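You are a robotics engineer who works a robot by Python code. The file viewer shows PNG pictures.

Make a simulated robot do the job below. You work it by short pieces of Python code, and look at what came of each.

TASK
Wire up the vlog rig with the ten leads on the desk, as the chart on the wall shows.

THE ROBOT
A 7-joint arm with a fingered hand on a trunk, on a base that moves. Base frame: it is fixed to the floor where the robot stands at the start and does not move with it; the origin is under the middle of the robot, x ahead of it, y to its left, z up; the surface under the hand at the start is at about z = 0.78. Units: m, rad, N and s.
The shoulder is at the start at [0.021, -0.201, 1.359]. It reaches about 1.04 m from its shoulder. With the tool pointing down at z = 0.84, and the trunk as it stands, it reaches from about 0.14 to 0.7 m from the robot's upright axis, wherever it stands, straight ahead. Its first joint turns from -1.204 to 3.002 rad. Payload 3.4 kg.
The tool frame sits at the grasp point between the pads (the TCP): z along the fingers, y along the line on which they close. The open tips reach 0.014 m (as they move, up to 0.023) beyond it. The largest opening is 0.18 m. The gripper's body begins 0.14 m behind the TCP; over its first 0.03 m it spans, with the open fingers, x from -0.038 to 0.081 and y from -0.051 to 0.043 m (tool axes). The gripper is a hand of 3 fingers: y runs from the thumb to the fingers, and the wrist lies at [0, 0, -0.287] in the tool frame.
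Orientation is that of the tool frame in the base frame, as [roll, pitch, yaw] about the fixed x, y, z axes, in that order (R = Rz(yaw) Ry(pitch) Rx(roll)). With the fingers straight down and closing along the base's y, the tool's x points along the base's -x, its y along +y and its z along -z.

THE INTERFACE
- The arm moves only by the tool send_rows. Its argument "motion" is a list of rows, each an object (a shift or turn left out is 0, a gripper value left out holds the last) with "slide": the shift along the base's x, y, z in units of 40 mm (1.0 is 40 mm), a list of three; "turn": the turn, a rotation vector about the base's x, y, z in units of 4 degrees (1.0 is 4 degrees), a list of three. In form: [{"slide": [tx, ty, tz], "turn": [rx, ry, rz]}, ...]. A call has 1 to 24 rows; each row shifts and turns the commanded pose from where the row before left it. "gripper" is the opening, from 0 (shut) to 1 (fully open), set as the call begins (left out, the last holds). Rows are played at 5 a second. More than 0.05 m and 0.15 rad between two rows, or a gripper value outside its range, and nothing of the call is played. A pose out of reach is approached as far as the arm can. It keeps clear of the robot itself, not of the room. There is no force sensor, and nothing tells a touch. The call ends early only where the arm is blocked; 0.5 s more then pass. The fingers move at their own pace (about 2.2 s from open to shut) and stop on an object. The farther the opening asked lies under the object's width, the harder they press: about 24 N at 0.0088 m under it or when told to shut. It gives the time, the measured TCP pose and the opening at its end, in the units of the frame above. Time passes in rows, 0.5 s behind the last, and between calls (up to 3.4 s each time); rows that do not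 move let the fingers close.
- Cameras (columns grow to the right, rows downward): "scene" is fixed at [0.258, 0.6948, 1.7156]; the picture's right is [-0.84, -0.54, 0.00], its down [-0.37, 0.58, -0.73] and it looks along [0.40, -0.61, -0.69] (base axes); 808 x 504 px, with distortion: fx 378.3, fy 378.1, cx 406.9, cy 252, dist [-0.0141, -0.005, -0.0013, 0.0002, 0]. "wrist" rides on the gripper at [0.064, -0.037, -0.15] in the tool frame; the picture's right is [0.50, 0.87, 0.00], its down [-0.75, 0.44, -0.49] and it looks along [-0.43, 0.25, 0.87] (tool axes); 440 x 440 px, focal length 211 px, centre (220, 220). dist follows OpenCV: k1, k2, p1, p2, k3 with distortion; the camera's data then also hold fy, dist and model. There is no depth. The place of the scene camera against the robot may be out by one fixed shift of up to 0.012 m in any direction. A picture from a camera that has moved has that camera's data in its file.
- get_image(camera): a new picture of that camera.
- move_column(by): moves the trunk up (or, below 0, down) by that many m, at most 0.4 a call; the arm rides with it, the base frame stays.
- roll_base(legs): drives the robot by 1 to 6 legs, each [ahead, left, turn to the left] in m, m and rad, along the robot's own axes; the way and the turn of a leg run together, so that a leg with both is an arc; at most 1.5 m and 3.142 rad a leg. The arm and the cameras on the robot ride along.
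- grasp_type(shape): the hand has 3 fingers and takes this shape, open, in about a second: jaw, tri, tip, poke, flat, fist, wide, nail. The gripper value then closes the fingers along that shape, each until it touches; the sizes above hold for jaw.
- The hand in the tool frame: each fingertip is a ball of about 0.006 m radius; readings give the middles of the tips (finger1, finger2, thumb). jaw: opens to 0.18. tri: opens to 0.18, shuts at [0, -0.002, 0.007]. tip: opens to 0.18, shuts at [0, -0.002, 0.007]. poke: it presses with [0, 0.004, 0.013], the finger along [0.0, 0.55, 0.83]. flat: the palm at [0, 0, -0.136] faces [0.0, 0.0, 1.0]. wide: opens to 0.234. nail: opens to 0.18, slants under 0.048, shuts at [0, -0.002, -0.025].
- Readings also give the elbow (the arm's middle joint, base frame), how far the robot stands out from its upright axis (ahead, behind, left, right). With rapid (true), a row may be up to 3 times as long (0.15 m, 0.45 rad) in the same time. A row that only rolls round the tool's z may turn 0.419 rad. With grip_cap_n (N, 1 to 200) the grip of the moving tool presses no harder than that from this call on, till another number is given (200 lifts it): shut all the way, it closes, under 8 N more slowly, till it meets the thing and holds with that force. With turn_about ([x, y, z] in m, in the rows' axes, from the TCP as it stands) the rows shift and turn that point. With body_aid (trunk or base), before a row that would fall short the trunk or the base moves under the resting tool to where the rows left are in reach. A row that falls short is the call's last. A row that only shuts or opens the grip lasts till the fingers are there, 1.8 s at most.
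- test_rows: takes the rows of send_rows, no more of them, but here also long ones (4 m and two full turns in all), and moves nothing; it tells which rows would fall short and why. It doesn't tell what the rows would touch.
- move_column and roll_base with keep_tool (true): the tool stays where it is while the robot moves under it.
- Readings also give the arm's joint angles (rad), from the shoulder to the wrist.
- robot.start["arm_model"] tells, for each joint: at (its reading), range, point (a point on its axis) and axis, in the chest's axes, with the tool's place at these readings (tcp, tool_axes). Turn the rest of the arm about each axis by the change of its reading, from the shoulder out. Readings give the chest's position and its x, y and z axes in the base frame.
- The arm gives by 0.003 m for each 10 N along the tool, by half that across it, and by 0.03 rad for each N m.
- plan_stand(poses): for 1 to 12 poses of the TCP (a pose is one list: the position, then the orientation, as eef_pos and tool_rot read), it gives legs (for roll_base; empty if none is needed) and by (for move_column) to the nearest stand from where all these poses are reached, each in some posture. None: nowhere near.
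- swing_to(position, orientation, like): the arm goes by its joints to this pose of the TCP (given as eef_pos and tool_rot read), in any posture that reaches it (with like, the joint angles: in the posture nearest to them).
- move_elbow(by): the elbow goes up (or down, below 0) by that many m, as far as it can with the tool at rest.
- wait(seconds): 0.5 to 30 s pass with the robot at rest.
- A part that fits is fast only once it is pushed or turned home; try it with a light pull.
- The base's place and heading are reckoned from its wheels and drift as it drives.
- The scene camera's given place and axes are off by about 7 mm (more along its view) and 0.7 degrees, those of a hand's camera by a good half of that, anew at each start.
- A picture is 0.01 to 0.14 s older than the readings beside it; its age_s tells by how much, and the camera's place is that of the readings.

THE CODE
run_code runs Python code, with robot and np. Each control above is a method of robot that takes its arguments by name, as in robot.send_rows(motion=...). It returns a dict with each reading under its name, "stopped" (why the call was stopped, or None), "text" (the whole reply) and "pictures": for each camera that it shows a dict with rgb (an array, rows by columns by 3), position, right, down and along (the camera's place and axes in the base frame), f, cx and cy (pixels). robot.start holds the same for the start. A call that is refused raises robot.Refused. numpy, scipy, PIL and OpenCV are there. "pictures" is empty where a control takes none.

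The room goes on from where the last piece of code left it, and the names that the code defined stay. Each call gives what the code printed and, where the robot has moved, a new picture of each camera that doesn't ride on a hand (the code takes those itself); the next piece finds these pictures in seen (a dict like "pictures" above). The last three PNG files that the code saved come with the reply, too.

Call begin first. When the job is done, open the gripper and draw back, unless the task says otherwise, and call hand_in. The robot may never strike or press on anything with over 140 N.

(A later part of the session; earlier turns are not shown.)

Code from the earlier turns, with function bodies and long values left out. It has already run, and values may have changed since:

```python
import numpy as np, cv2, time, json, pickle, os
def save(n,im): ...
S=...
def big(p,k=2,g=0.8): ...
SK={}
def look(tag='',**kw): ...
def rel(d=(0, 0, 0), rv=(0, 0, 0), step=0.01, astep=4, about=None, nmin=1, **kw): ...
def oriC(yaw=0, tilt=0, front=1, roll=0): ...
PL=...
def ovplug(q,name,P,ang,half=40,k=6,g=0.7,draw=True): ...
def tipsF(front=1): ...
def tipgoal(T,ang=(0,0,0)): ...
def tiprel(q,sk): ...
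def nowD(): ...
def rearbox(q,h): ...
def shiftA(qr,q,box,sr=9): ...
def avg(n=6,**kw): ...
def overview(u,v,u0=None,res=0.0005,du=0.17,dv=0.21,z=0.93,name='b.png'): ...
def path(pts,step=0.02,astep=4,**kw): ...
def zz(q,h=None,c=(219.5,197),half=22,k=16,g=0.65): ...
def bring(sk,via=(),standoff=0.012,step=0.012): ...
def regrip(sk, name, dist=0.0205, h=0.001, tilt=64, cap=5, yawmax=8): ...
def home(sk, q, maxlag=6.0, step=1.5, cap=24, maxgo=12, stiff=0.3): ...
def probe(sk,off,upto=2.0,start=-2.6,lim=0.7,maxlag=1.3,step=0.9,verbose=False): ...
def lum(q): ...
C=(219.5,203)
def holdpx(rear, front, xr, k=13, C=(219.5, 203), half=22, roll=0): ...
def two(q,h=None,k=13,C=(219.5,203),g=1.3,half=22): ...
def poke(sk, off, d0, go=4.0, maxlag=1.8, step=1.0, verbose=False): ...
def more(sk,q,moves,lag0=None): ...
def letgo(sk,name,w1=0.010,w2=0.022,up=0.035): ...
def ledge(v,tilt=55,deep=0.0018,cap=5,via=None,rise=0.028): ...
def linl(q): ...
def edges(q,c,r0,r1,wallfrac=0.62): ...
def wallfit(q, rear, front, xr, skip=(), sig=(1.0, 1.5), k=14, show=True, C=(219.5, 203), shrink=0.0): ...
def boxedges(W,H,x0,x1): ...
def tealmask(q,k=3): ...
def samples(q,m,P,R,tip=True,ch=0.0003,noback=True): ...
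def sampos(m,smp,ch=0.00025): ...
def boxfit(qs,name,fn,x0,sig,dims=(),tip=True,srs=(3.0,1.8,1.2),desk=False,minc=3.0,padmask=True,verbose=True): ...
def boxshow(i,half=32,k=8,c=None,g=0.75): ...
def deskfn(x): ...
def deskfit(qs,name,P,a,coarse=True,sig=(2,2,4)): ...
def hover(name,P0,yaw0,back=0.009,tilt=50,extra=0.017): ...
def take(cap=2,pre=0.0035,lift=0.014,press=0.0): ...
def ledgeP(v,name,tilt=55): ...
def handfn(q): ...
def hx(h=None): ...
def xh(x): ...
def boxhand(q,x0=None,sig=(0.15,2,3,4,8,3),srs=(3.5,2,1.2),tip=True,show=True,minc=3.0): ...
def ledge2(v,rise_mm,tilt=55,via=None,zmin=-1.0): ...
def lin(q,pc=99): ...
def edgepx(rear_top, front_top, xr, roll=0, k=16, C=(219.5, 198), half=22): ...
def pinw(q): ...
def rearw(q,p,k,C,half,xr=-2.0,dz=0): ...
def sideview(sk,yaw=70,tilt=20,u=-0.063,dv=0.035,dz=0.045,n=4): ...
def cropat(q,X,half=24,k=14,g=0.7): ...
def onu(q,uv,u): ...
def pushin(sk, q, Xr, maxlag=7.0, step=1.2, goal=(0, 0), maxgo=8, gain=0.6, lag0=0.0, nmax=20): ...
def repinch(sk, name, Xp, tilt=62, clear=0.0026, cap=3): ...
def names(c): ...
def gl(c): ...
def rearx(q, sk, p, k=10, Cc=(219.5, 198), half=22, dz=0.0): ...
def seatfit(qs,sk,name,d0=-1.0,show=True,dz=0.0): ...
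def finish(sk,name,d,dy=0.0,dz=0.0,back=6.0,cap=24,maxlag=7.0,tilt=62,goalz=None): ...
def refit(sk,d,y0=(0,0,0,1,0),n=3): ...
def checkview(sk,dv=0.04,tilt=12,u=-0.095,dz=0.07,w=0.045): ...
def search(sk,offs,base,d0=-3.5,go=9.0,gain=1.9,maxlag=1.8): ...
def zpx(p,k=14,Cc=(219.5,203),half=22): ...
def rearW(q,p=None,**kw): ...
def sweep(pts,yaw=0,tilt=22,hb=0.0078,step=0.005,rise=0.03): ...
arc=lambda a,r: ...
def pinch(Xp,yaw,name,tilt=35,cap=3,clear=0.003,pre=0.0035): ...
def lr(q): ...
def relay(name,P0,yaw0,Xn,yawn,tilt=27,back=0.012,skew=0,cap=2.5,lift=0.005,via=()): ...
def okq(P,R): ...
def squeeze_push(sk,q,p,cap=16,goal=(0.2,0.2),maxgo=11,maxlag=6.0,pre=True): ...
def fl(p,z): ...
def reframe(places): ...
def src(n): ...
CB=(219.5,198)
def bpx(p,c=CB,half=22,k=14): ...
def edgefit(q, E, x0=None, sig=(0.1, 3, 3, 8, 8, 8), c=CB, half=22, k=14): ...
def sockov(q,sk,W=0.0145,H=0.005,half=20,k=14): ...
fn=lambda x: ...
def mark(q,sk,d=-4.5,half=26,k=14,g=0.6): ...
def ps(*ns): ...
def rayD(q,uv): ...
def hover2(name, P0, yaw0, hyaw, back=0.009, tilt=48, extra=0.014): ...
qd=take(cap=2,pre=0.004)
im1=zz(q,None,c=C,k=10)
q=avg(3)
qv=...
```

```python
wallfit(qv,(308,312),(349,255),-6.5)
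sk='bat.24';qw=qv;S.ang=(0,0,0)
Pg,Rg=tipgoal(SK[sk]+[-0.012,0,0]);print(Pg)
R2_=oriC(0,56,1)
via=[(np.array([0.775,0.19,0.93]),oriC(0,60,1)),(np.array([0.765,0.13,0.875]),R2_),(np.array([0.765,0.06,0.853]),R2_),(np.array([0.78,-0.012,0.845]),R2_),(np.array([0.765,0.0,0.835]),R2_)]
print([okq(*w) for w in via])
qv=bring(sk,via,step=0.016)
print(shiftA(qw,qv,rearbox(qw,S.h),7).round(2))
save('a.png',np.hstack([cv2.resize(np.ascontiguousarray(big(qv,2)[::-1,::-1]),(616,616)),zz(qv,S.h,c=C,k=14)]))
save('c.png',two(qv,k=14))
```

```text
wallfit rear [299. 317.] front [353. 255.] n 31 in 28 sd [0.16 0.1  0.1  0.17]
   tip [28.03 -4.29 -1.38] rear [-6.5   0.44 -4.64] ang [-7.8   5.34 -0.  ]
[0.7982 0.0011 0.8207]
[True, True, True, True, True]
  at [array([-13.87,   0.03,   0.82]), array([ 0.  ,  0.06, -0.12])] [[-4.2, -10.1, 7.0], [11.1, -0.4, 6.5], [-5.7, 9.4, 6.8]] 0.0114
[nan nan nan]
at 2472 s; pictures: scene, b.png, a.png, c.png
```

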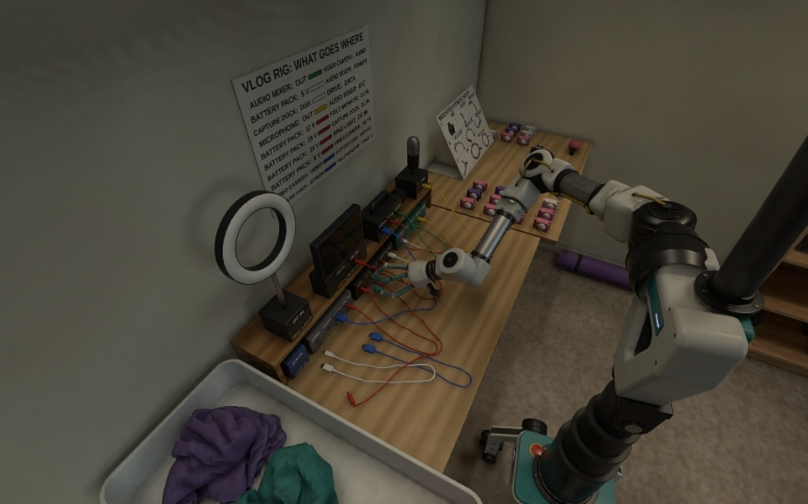

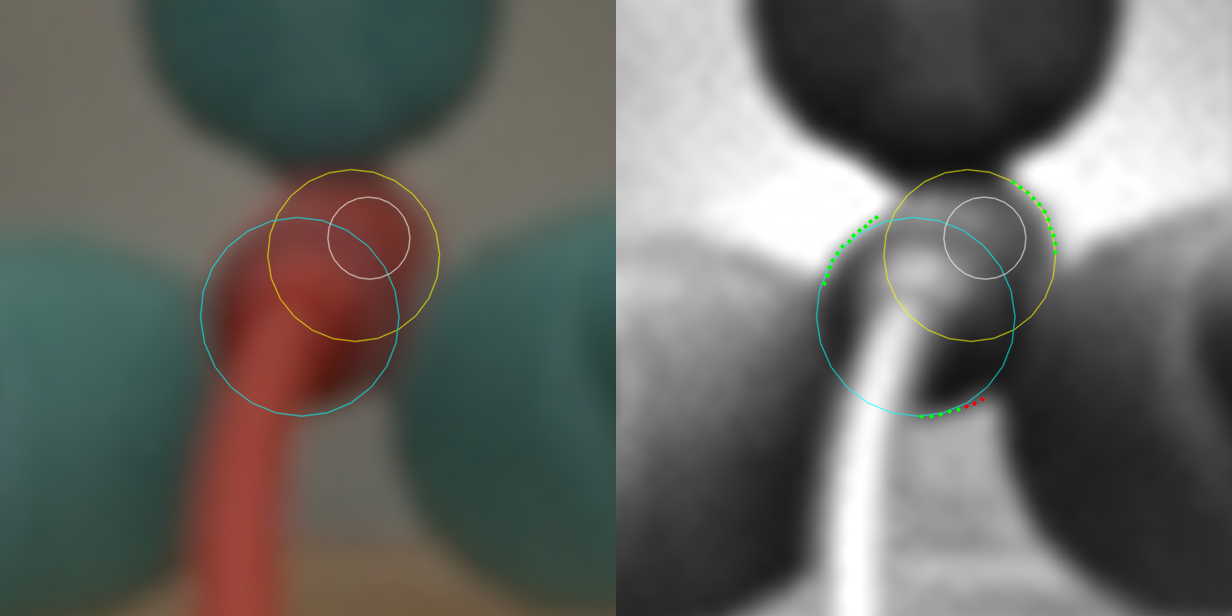

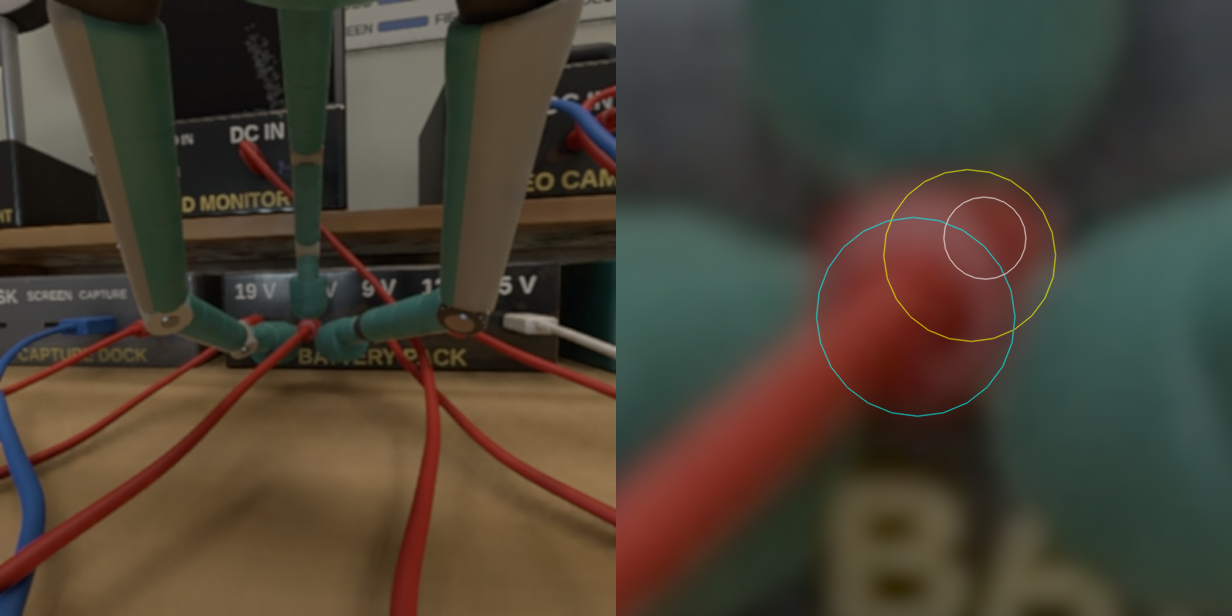

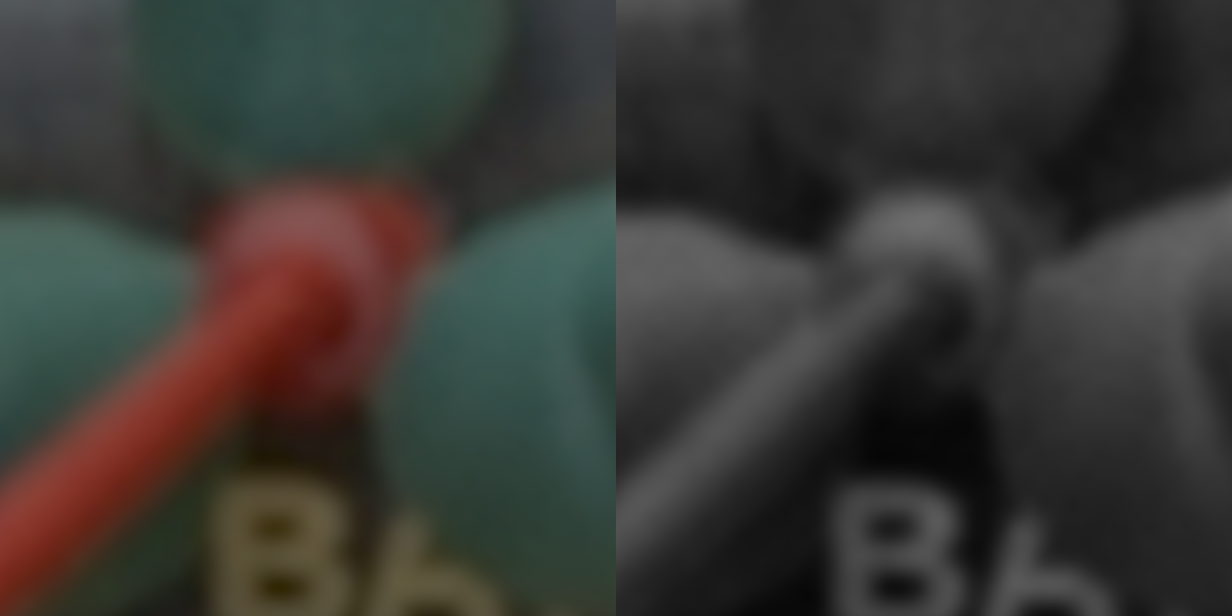

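```python
holdpx((298,300),(352,268),-6.5,k=14)
S.lag=0
q,d=poke(sk,(0,0.3),-5,go=10.0,maxlag=1.8)
save('a.png',np.hstack([zz(S.pq[0],S.h,c=C,k=14),zz(q,S.h,c=C,k=14)]))
```

```text
tip [28.17 -4.21 -2.79] rear [-6.5   0.47 -3.73] ang [-7.69  1.54 -0.  ]
 poke (0, 0.3) -> [-0.58 -0.72 -0.31] lag 2.21 -4.6/1.2(0.1,0.1) -3.5/1.1(-0.0,0.1) -2.6/1.2(-1.0,-0.1) -1.7/1.3(-0.3,-0.1) -1.0/1.6(-0.6,-0.1) -0.6/2.2(-1.2,-0.3)
at 2477 s; pictures: scene, a.png
```

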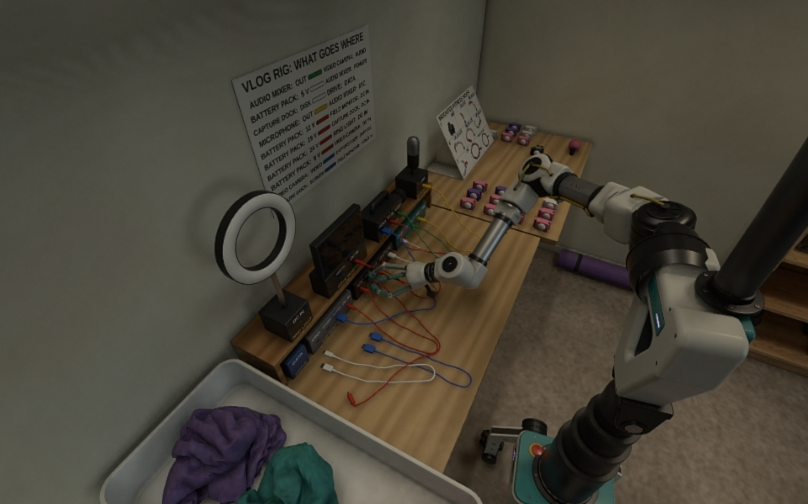

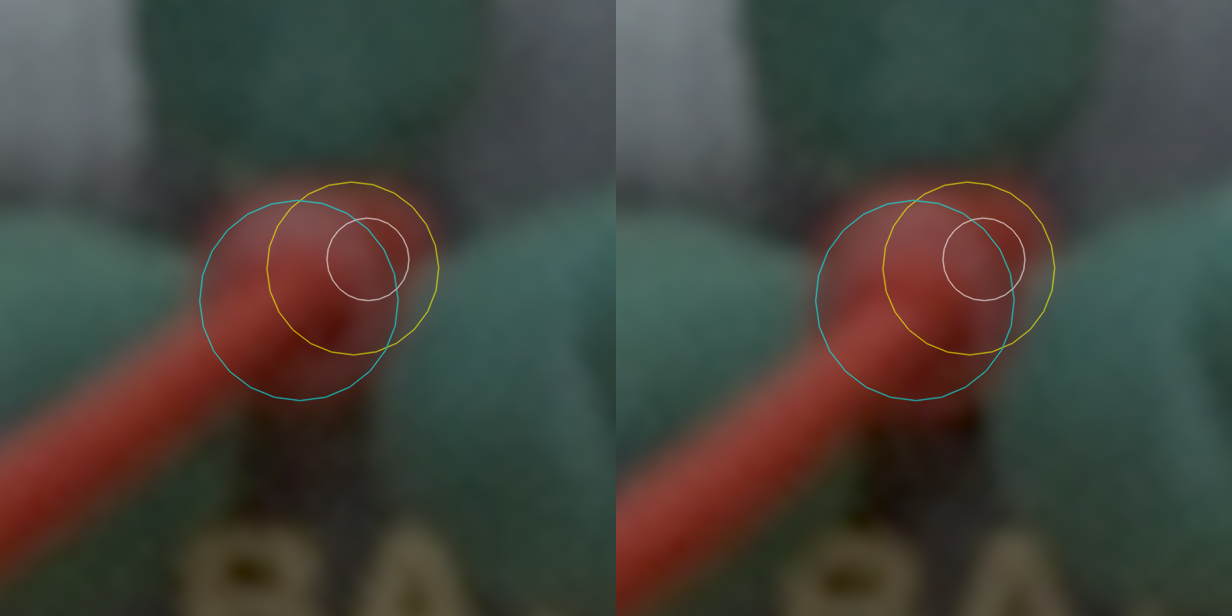

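```python
q,d=search(sk,[(1.0,0.3),(0.3,1.8),(0.5,-1.4),(-1.3,1.2)],-0.9,d0=-4.5,go=9.0,maxlag=2.1)
save('a.png',np.hstack([zz(S.pq[0],S.h,c=C,k=14),zz(q,S.h,c=C,k=14)]))
```

```text
poke (1.0, 0.3) -> [ 1.36  1.86 -0.07] lag 2.59 -5.0/1.0(-0.2,-0.1) -3.0/-0.1(-0.0,-0.1) -2.1/0.0(0.4,0.0) -1.8/0.7(0.6,-0.1) -0.5/0.4(0.7,0.0) 0.4/0.5(0.8,-0.1) 0.5/1.4(1.0,-0.2) 1.2/1.7(0.7,-0.2) 1.4/2.6(0.7,-0.2)
 poke (0.3, 1.8) -> [-0.77  0.18  2.23] lag 2.23 -4.4/0.9(-0.0,-0.0) -2.8/0.2(-0.6,-0.6) -2.3/0.7(-0.6,-0.4) -1.8/1.3(-0.5,-0.5) -0.9/1.3(-0.0,-0.4) -0.8/2.2(-0.3,-0.2)
 poke (0.5, -1.4) -> [-1.62  0.25 -1.7 ] lag 2.47 -4.2/1.0(0.0,0.0) -2.6/0.4(0.3,0.0) -2.5/1.4(0.3,0.1) -2.1/2.0(0.3,-0.2) -1.6/2.5(1.0,0.2)
 poke (-1.3, 1.2) -> [-0.2  -1.13  1.4 ] lag 1.10 -3.2/0.1(-0.0,-0.1) -1.8/-0.3(0.0,-0.1) -1.4/0.3(-0.2,-0.4) -0.9/0.8(-0.9,-1.0) -0.2/1.1(-1.5,-1.5)
[((1.0, 0.3), np.float64(0.88)), ((0.3, 1.8), np.float64(-1.14)), ((0.5, -1.4), np.float64(-2.06)), ((-1.3, 1.2), np.float64(-0.23))]
at 2497 s; pictures: scene, a.png
```

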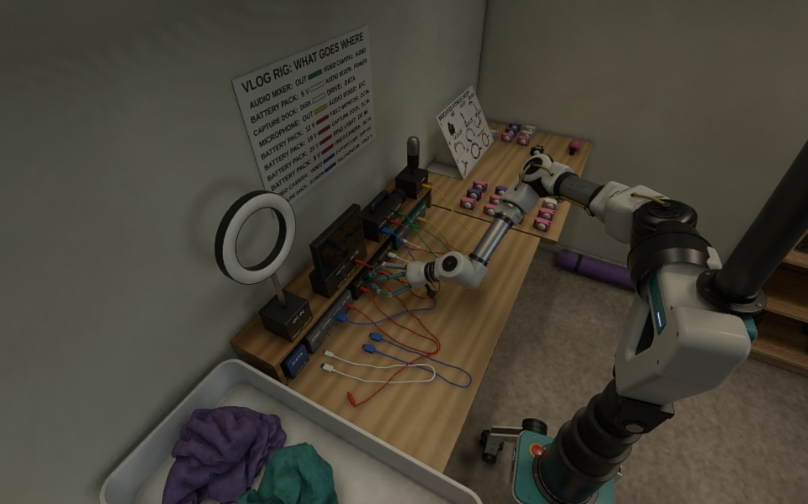

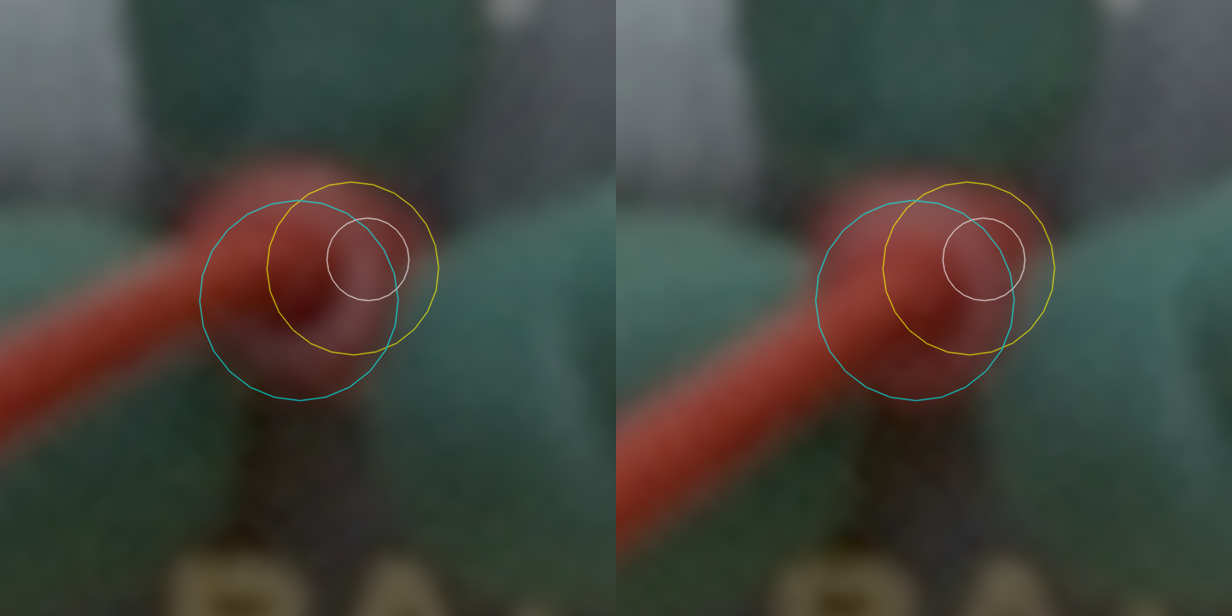

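```python
uv=zpx((300,291));Xr=onu(q,uv,rearW(q)[0]);print((Xr-SK[sk])*1000)
q0=q
q=pushin(sk,q,Xr,maxlag=2.2,step=0.7,goal=(0.3,0.2),lag0=S.lag,maxgo=4,nmax=7)
print(tiprel(q,sk),tipsF())
save('a.png',np.hstack([zz(q0,S.h,c=C,k=14),zz(q,S.h,c=C,k=14)]))
```

```text
[-35.1992  -1.3358   1.8104]
   rear [-35.02  -1.29   1.75] lag 1.63 adv 0.17 [-0.11  0.13  1.  ] 0.0111 15
   rear [-34.36  -0.09   1.15] lag 1.66 adv 0.66 [-0.11  0.21  0.99] 0.0107 17
   rear [-34.24   0.13   1.11] lag 2.25 adv 0.12 [0.01 0.18 0.99] 0.0108 17
(array([0.7559, 0.3035, 0.5609]), array([0.0937, 0.1385, 0.1274])) [[-4.2, -10.1, 7.0], [11.1, -0.4, 5.8], [-5.0, 8.4, 6.5]]
at 2498 s; pictures: scene, a.png
```

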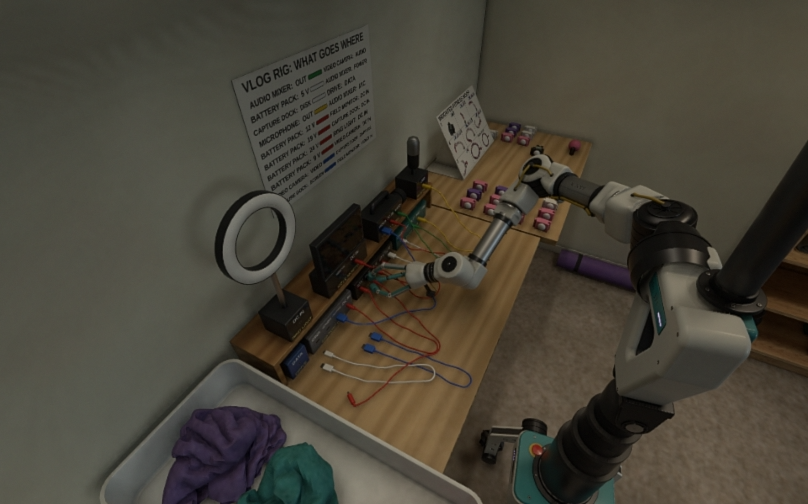

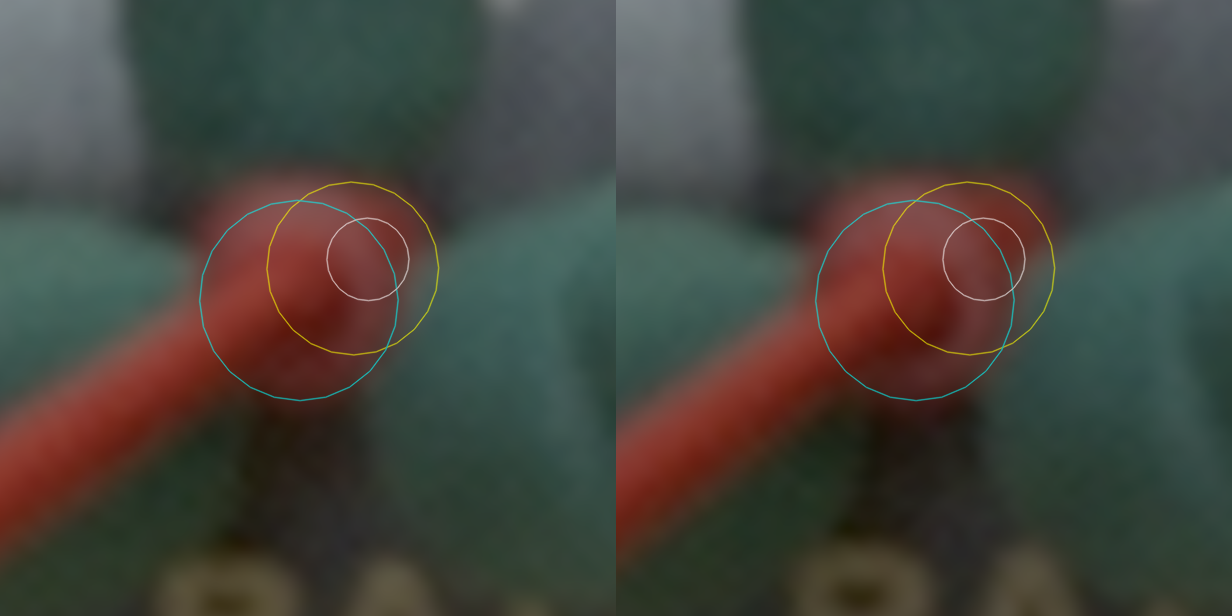

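```python
q=squeeze_push(sk,q,(299,291),cap=16,goal=(0.2,0.2),maxgo=9,maxlag=6.2)
```

```text
[[-3.3, -8.8, 7.0], [11.1, -0.4, 5.8], [-4.5, 7.9, 5.8]] 0.0107 [1.38 2.22 0.92]
  rear [-33.82   1.3    3.61]
   rear [-32.79   1.1    3.55] lag 2.11 adv 1.03 [-0.04  0.06  1.  ] 0.0106 17
   rear [-32.73   1.13   3.51] lag 3.26 adv 0.06 [-0.02  0.03  1.  ] 0.0106 17
   rear [-31.76   0.81   3.06] lag 3.48 adv 0.97 [-0.03 -0.28  0.99] 0.0107 17
   rear [-31.47   0.66   2.72] lag 4.40 adv 0.29 [-0.16 -0.49  0.98] 0.0107 17
   rear [-30.92   0.57   2.55] lag 5.04 adv 0.56 [-0.2  -0.55  0.98] 0.0108 16
   rear [-27.91   0.11   2.42] lag 3.23 adv 3.01 [-0.44 -0.39  0.97] 0.0108 15
   SNAP
   rear [-27.06   0.21   2.05] lag 3.59 adv 0.85 [-0.29 -0.51  0.97] 0.0109 14
[[-4.2, -9.2, 7.2], [11.1, -0.4, 5.8], [-4.5, 7.9, 5.8]]
  c [-14.8   0.7   0.7] [ 7.9 -0.9  0.2] [[-4.2, -9.2, 7.2], [11.1, -0.4, 5.8], [-4.5, 7.9, 5.8]] 0.0109 14
at 2502 s; pictures: scene, a.png
```

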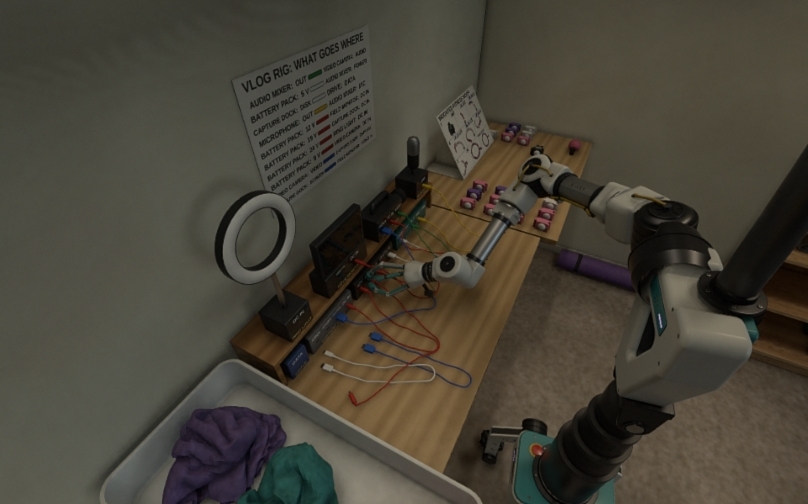

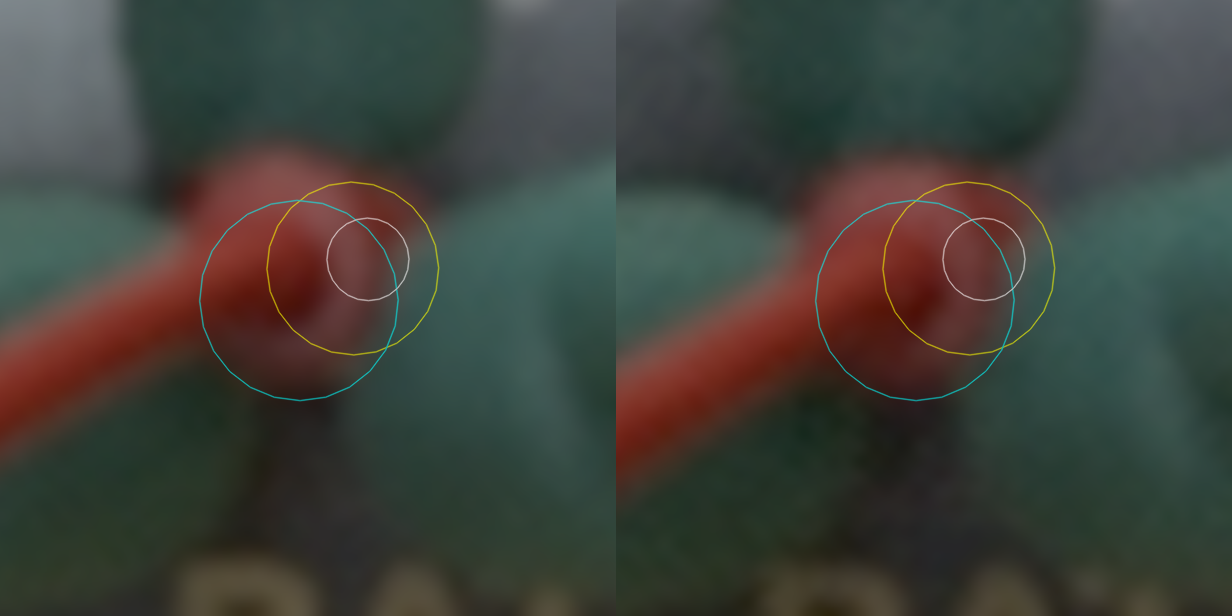

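```python
q=pushin(sk,q,S.Xr,maxlag=5.4,goal=(0.2,1.6),lag0=S.lag,maxgo=3,nmax=3)
rel([0,0,0.0015])
letgo(sk,'red',w1=0.007,w2=0.014,up=0.02)
rel([-0.035,0.0,0.01]);q=look();im=cv2.resize(np.ascontiguousarray(big(q,2)[::-1,::-1]),(720,720))
rel([-0.01,0.04,0.02])
qk=checkview(sk,dv=0.06,u=-0.11,dz=0.075)
save('a.png',np.hstack([ovplug(qk,'red',SK[sk].copy(),np.zeros(3),30,12)[::-1,::-1],cv2.resize(np.ascontiguousarray(big(qk,2)[::-1,::-1]),(720,720))]));save('b.png',im)
```

```text
rear [-26.94  -0.     2.07] lag 4.66 adv 0.13 [-0.28  0.05  0.99] 0.011 14
   rear [-26.74  -0.21   1.92] lag 5.66 adv 0.20 [-0.28 -0.1   0.98] 0.0111 14
at 2515 s; pictures: scene, a.png, b.png
```

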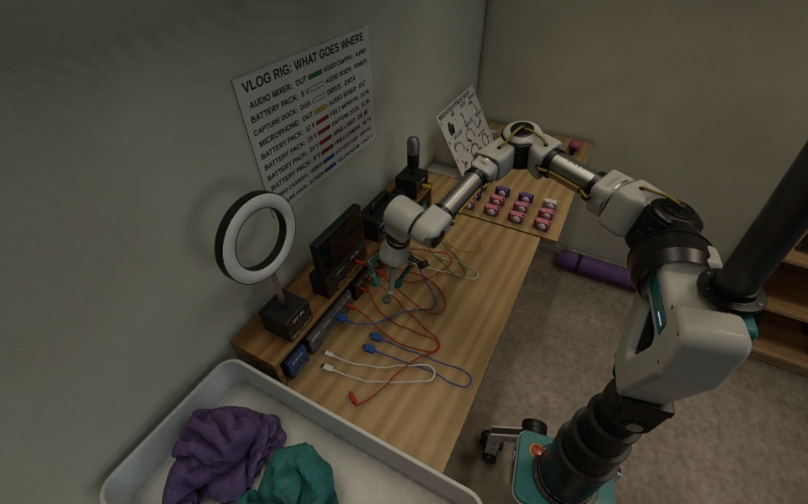

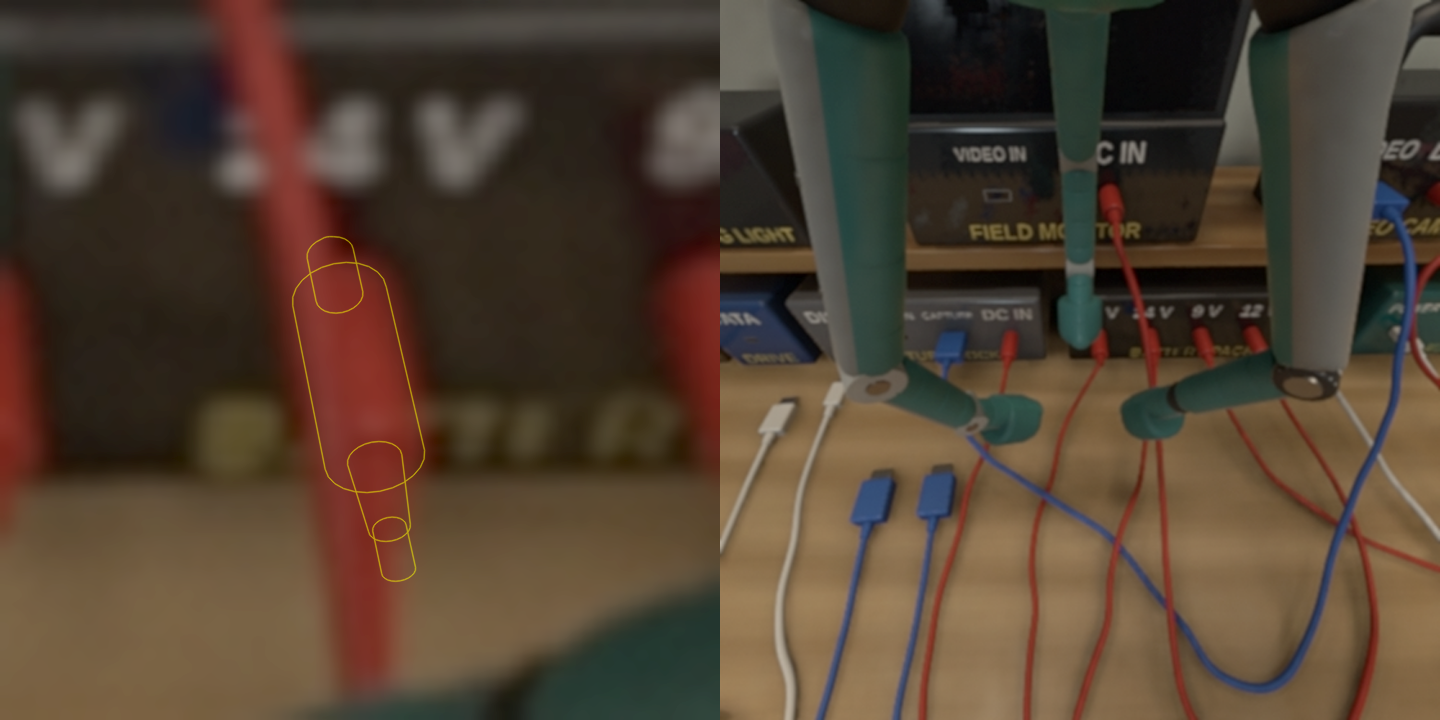

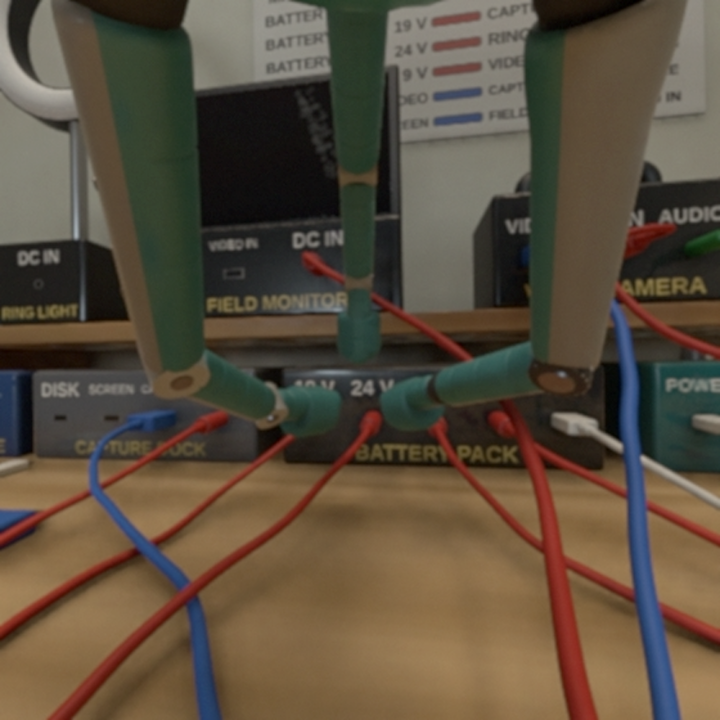

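```python
rel([-0.02,0.05,0.04])
overview(0.66,0.27,z=0.94)
q=look();save('a.png',np.ascontiguousarray(big(q,2)[::-1,::-1]));print({k:v for k,v in PL.items()})
```

```text
{'red': {'kind': 'cyl', 'W': 0.011, 'H': 0.011, 'L': 0.026, 'tw': 0.0055, 'th': 0.0055, 'tl': 0.009, 'col': (140, 45, 35), 'name': 'red'}, 'green': {'kind': 'cyl', 'W': 0.01, 'H': 0.01, 'L': 0.026, 'tw': 0.0035, 'th': 0.0035, 'tl': 0.012, 'col': (55, 115, 55), 'name': 'green'}, 'yellow': {'kind': 'cyl', 'W': 0.014, 'H': 0.014, 'L': 0.0305, 'tw': 0.0063, 'th': 0.0063, 'tl': 0.0295, 'col': (185, 155, 35), 'name': 'yellow'}, 'blue': {'kind': 'box', 'W': 0.0205, 'H': 0.0113, 'L': 0.0266, 'tw': 0.014, 'th': 0.0045, 'tl': 0.0083, 'col': (50, 78, 128), 'name': 'blue'}, 'usbA': {'kind': 'box', 'W': 0.0162, 'H': 0.0082, 'L': 0.025, 'tw': 0.012, 'th': 0.0045, 'tl': 0.009, 'col': (195, 187, 170), 'name': 'usbA'}, 'usbC': {'kind': 'box', 'W': 0.0123, 'H': 0.0072, 'L': 0.0235, 'tw': 0.0083, 'th': 0.0025, 'tl': 0.0066, 'col': (195, 187, 170), 'name': 'usbC'}}
at 2520 s; pictures: scene, b.png, a.png
```

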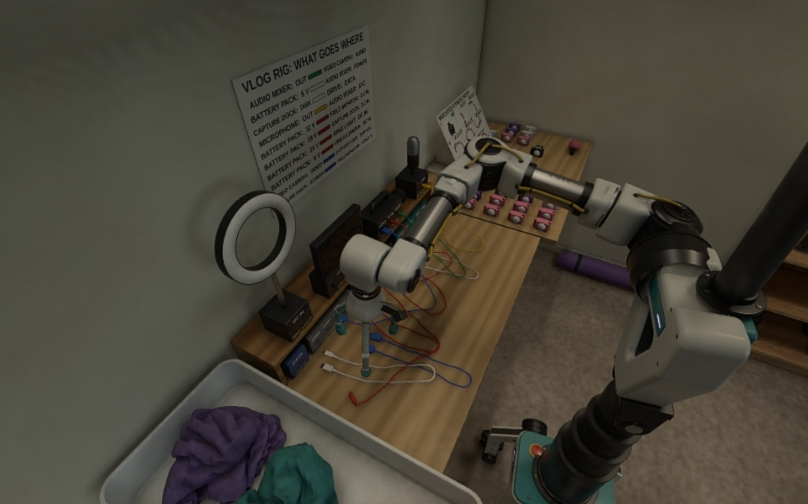

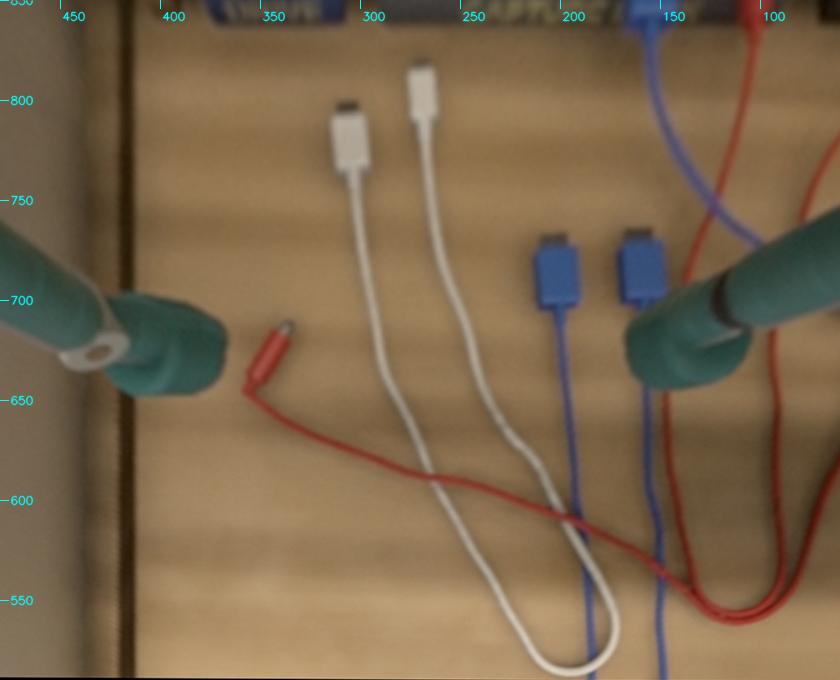

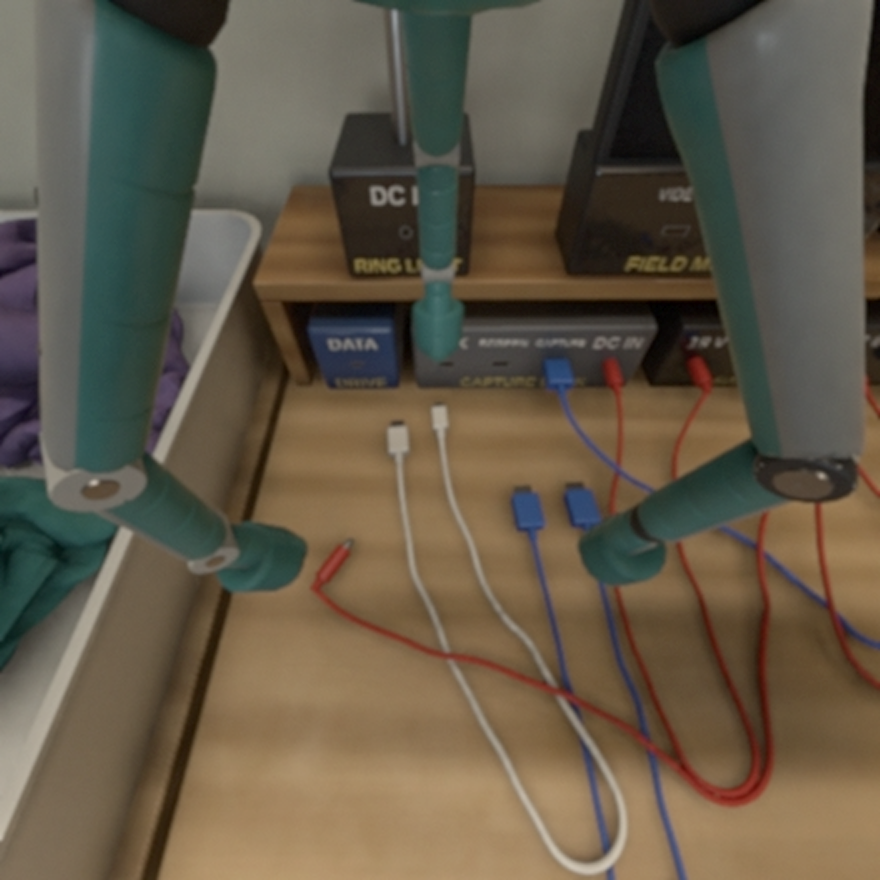

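```python
q1,q2=hover('usbC',(0.813,0.269),1,back=0.0055,tilt=48,extra=0.012)
```

```text
plug [813.3 269.5 784.9] [3.3 0.  0. ]
at 2525 s; pictures: scene, a.png
```

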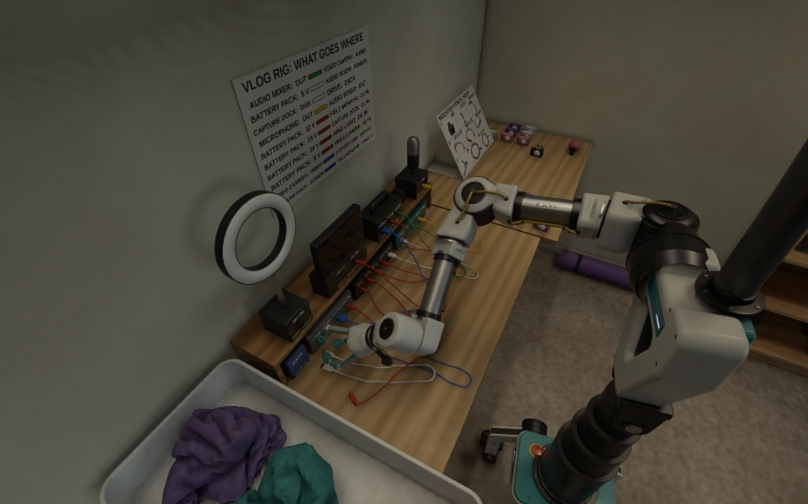

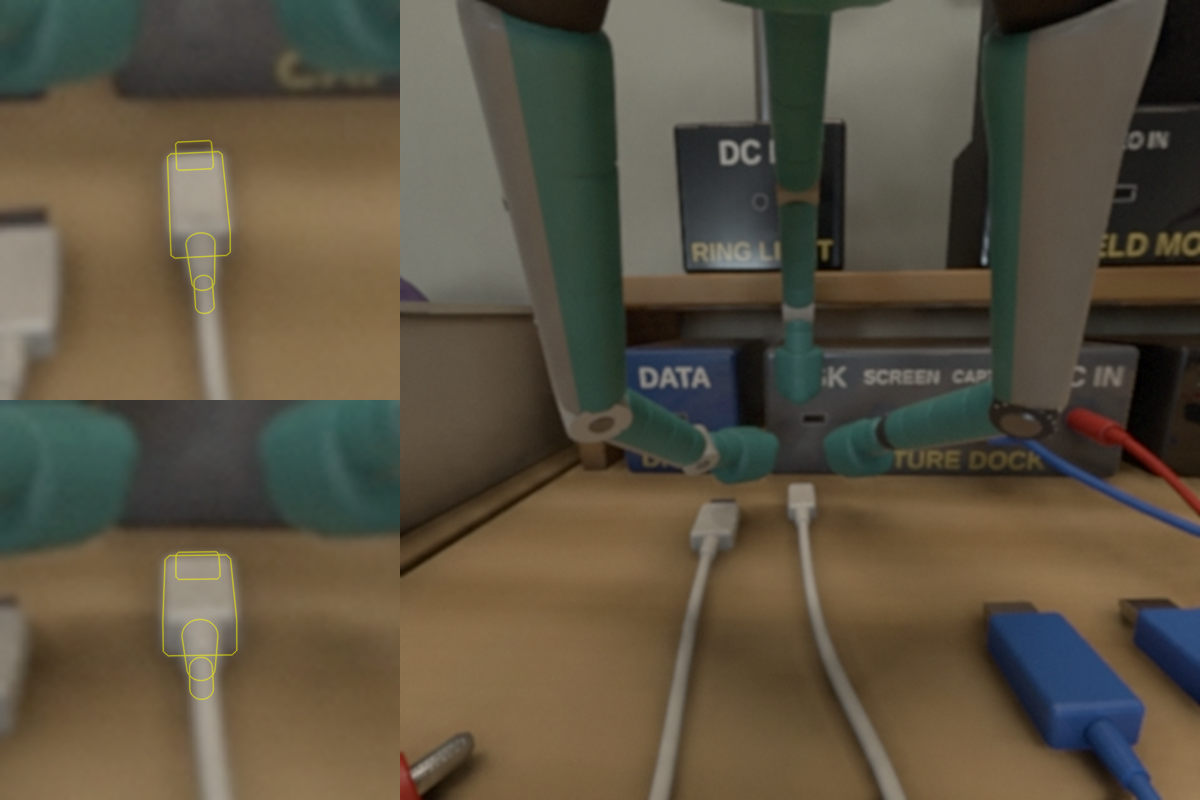

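```python
qd=take(cap=3,pre=0.004,lift=0.010)
save('a.png',np.hstack([cv2.resize(np.ascontiguousarray(big(qd,2)[::-1,::-1]),(616,616)),zz(qd,S.h,c=CB,k=14,half=22)]))
```

```text
shut [-0.5 -1.  -1.1] 0.0134 [[-3.7, -11.6, 6.8], [6.9, -0.6, 4.3], [-5.7, 10.7, 7.2]]
 lifted [ 0.1 -0.3  7.1] 0.0128 [[-3.7, -10.7, 7.4], [6.9, -0.6, 4.3], [-5.7, 10.7, 7.2]]
 on desk tip [ 26.84  -0.3  -12.59] rear [ -3.25   0.46 -12.46] ang [-1.43 -0.25  0.21] [ 1.3 -1.   0. ]
 shift [-0.67 -1.55  0.96]
at 2533 s; pictures: scene, b.png, a.png
```

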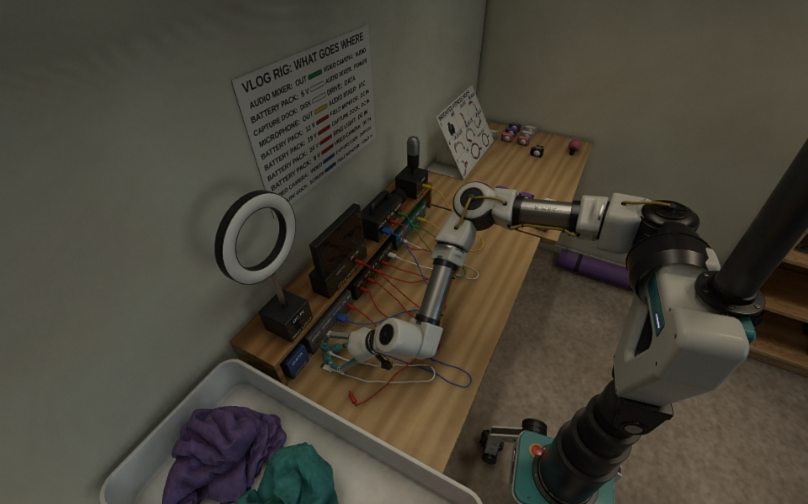

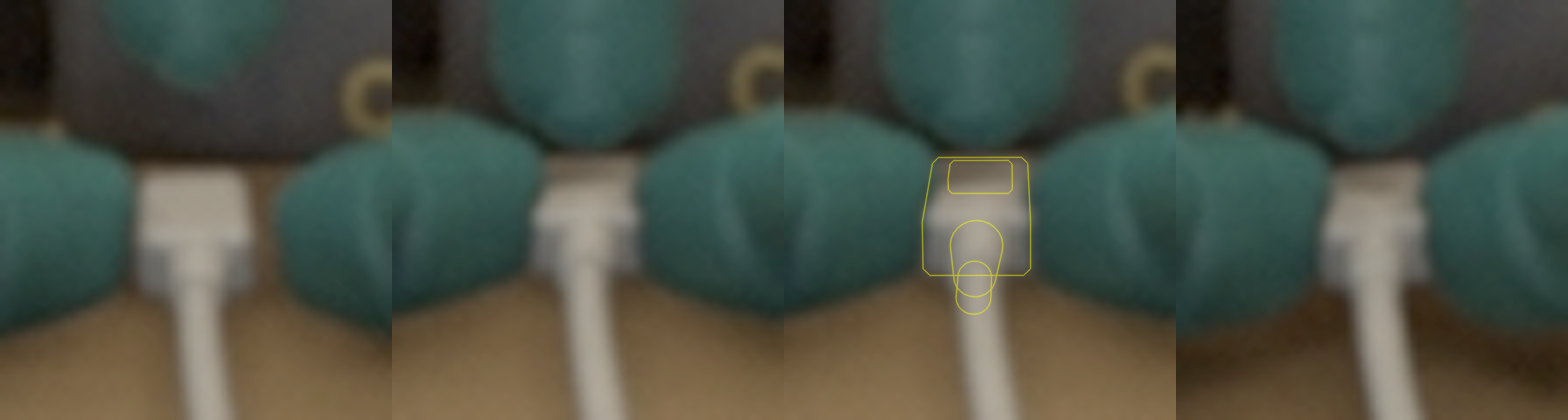

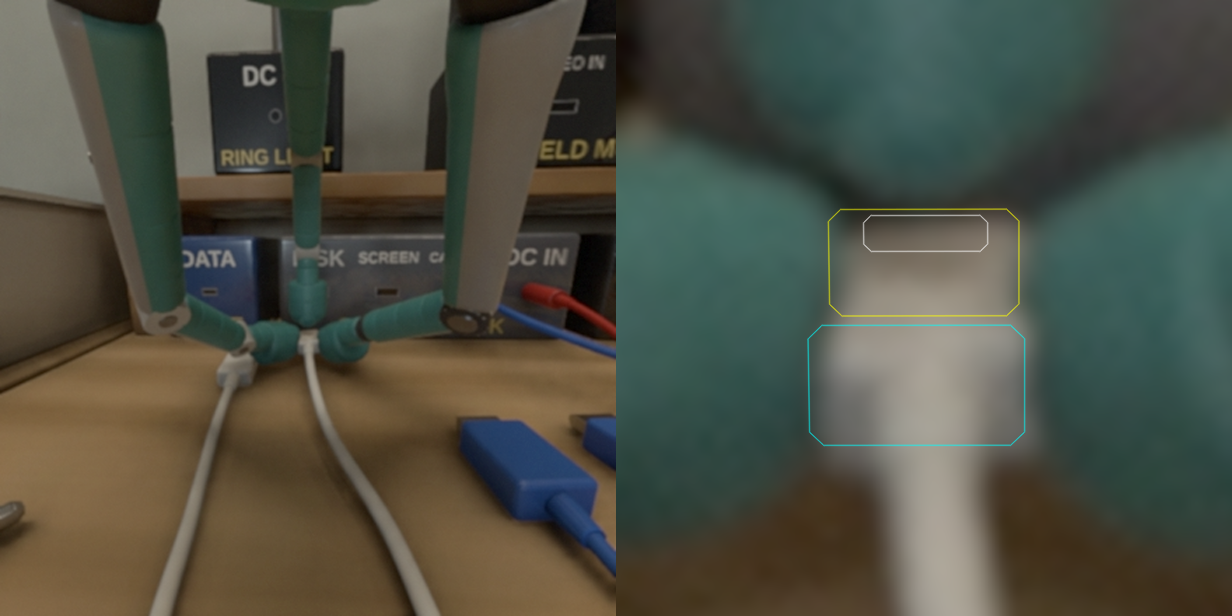

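```python
rel([-0.02,-0.005,0.012],step=0.005)
path([(np.array([0.772,0.245,0.855]),oriC(0,50,1))],step=0.008)
q=avg(3);print(tipsF(),S.r['width'],shiftA(qd,q,rearbox(qd,S.h),7).round(2))
save('a.png',np.hstack([zz(qd,S.h,c=CB,k=14,half=22),zz(q,S.h,c=CB,k=14,half=22)]))
```

```text
[[-3.6, -8.9, 7.6], [4.9, -0.5, 5.0], [-5.3, 9.0, 5.7]] 0.0119 [nan nan nan]
at 2536 s; pictures: scene, a.png
```

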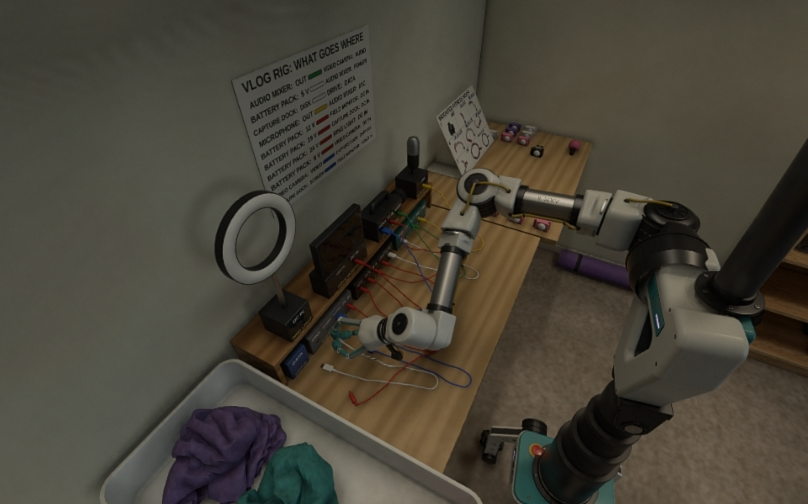

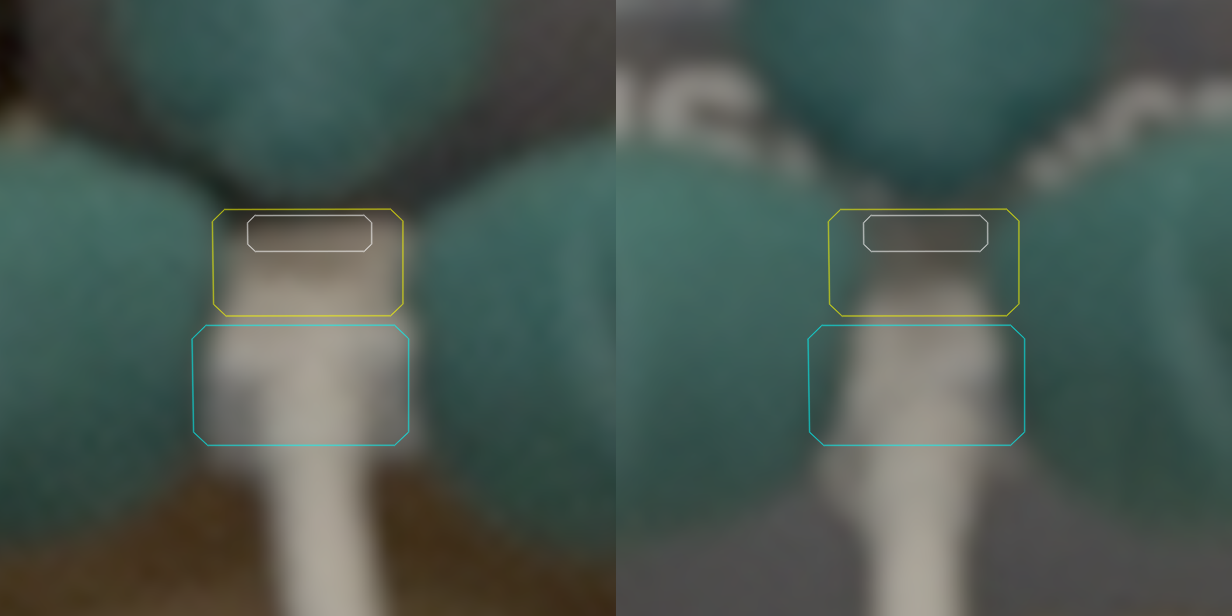

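```python
P,R=nowD();print(P,S.Pg)
path([(np.array([0.768,0.256,0.806]),oriC(0,48,1))],step=0.02)
q=avg(3);print(tipsF(),S.r['width'],nowD()[0])
save('a.png',np.hstack([cv2.resize(np.ascontiguousarray(big(q,2)[::-1,::-1]),(616,616)),zz(q,S.h,c=CB,k=14,half=22)]))
```

```text
[0.7723 0.2449 0.8535] [0.7948 0.2684 0.7985]
[[-3.6, -8.9, 7.6], [4.9, -0.5, 5.0], [-5.3, 9.0, 5.7]] 0.0119 [0.7659 0.2572 0.8066]
at 2537 s; pictures: scene, a.png
```

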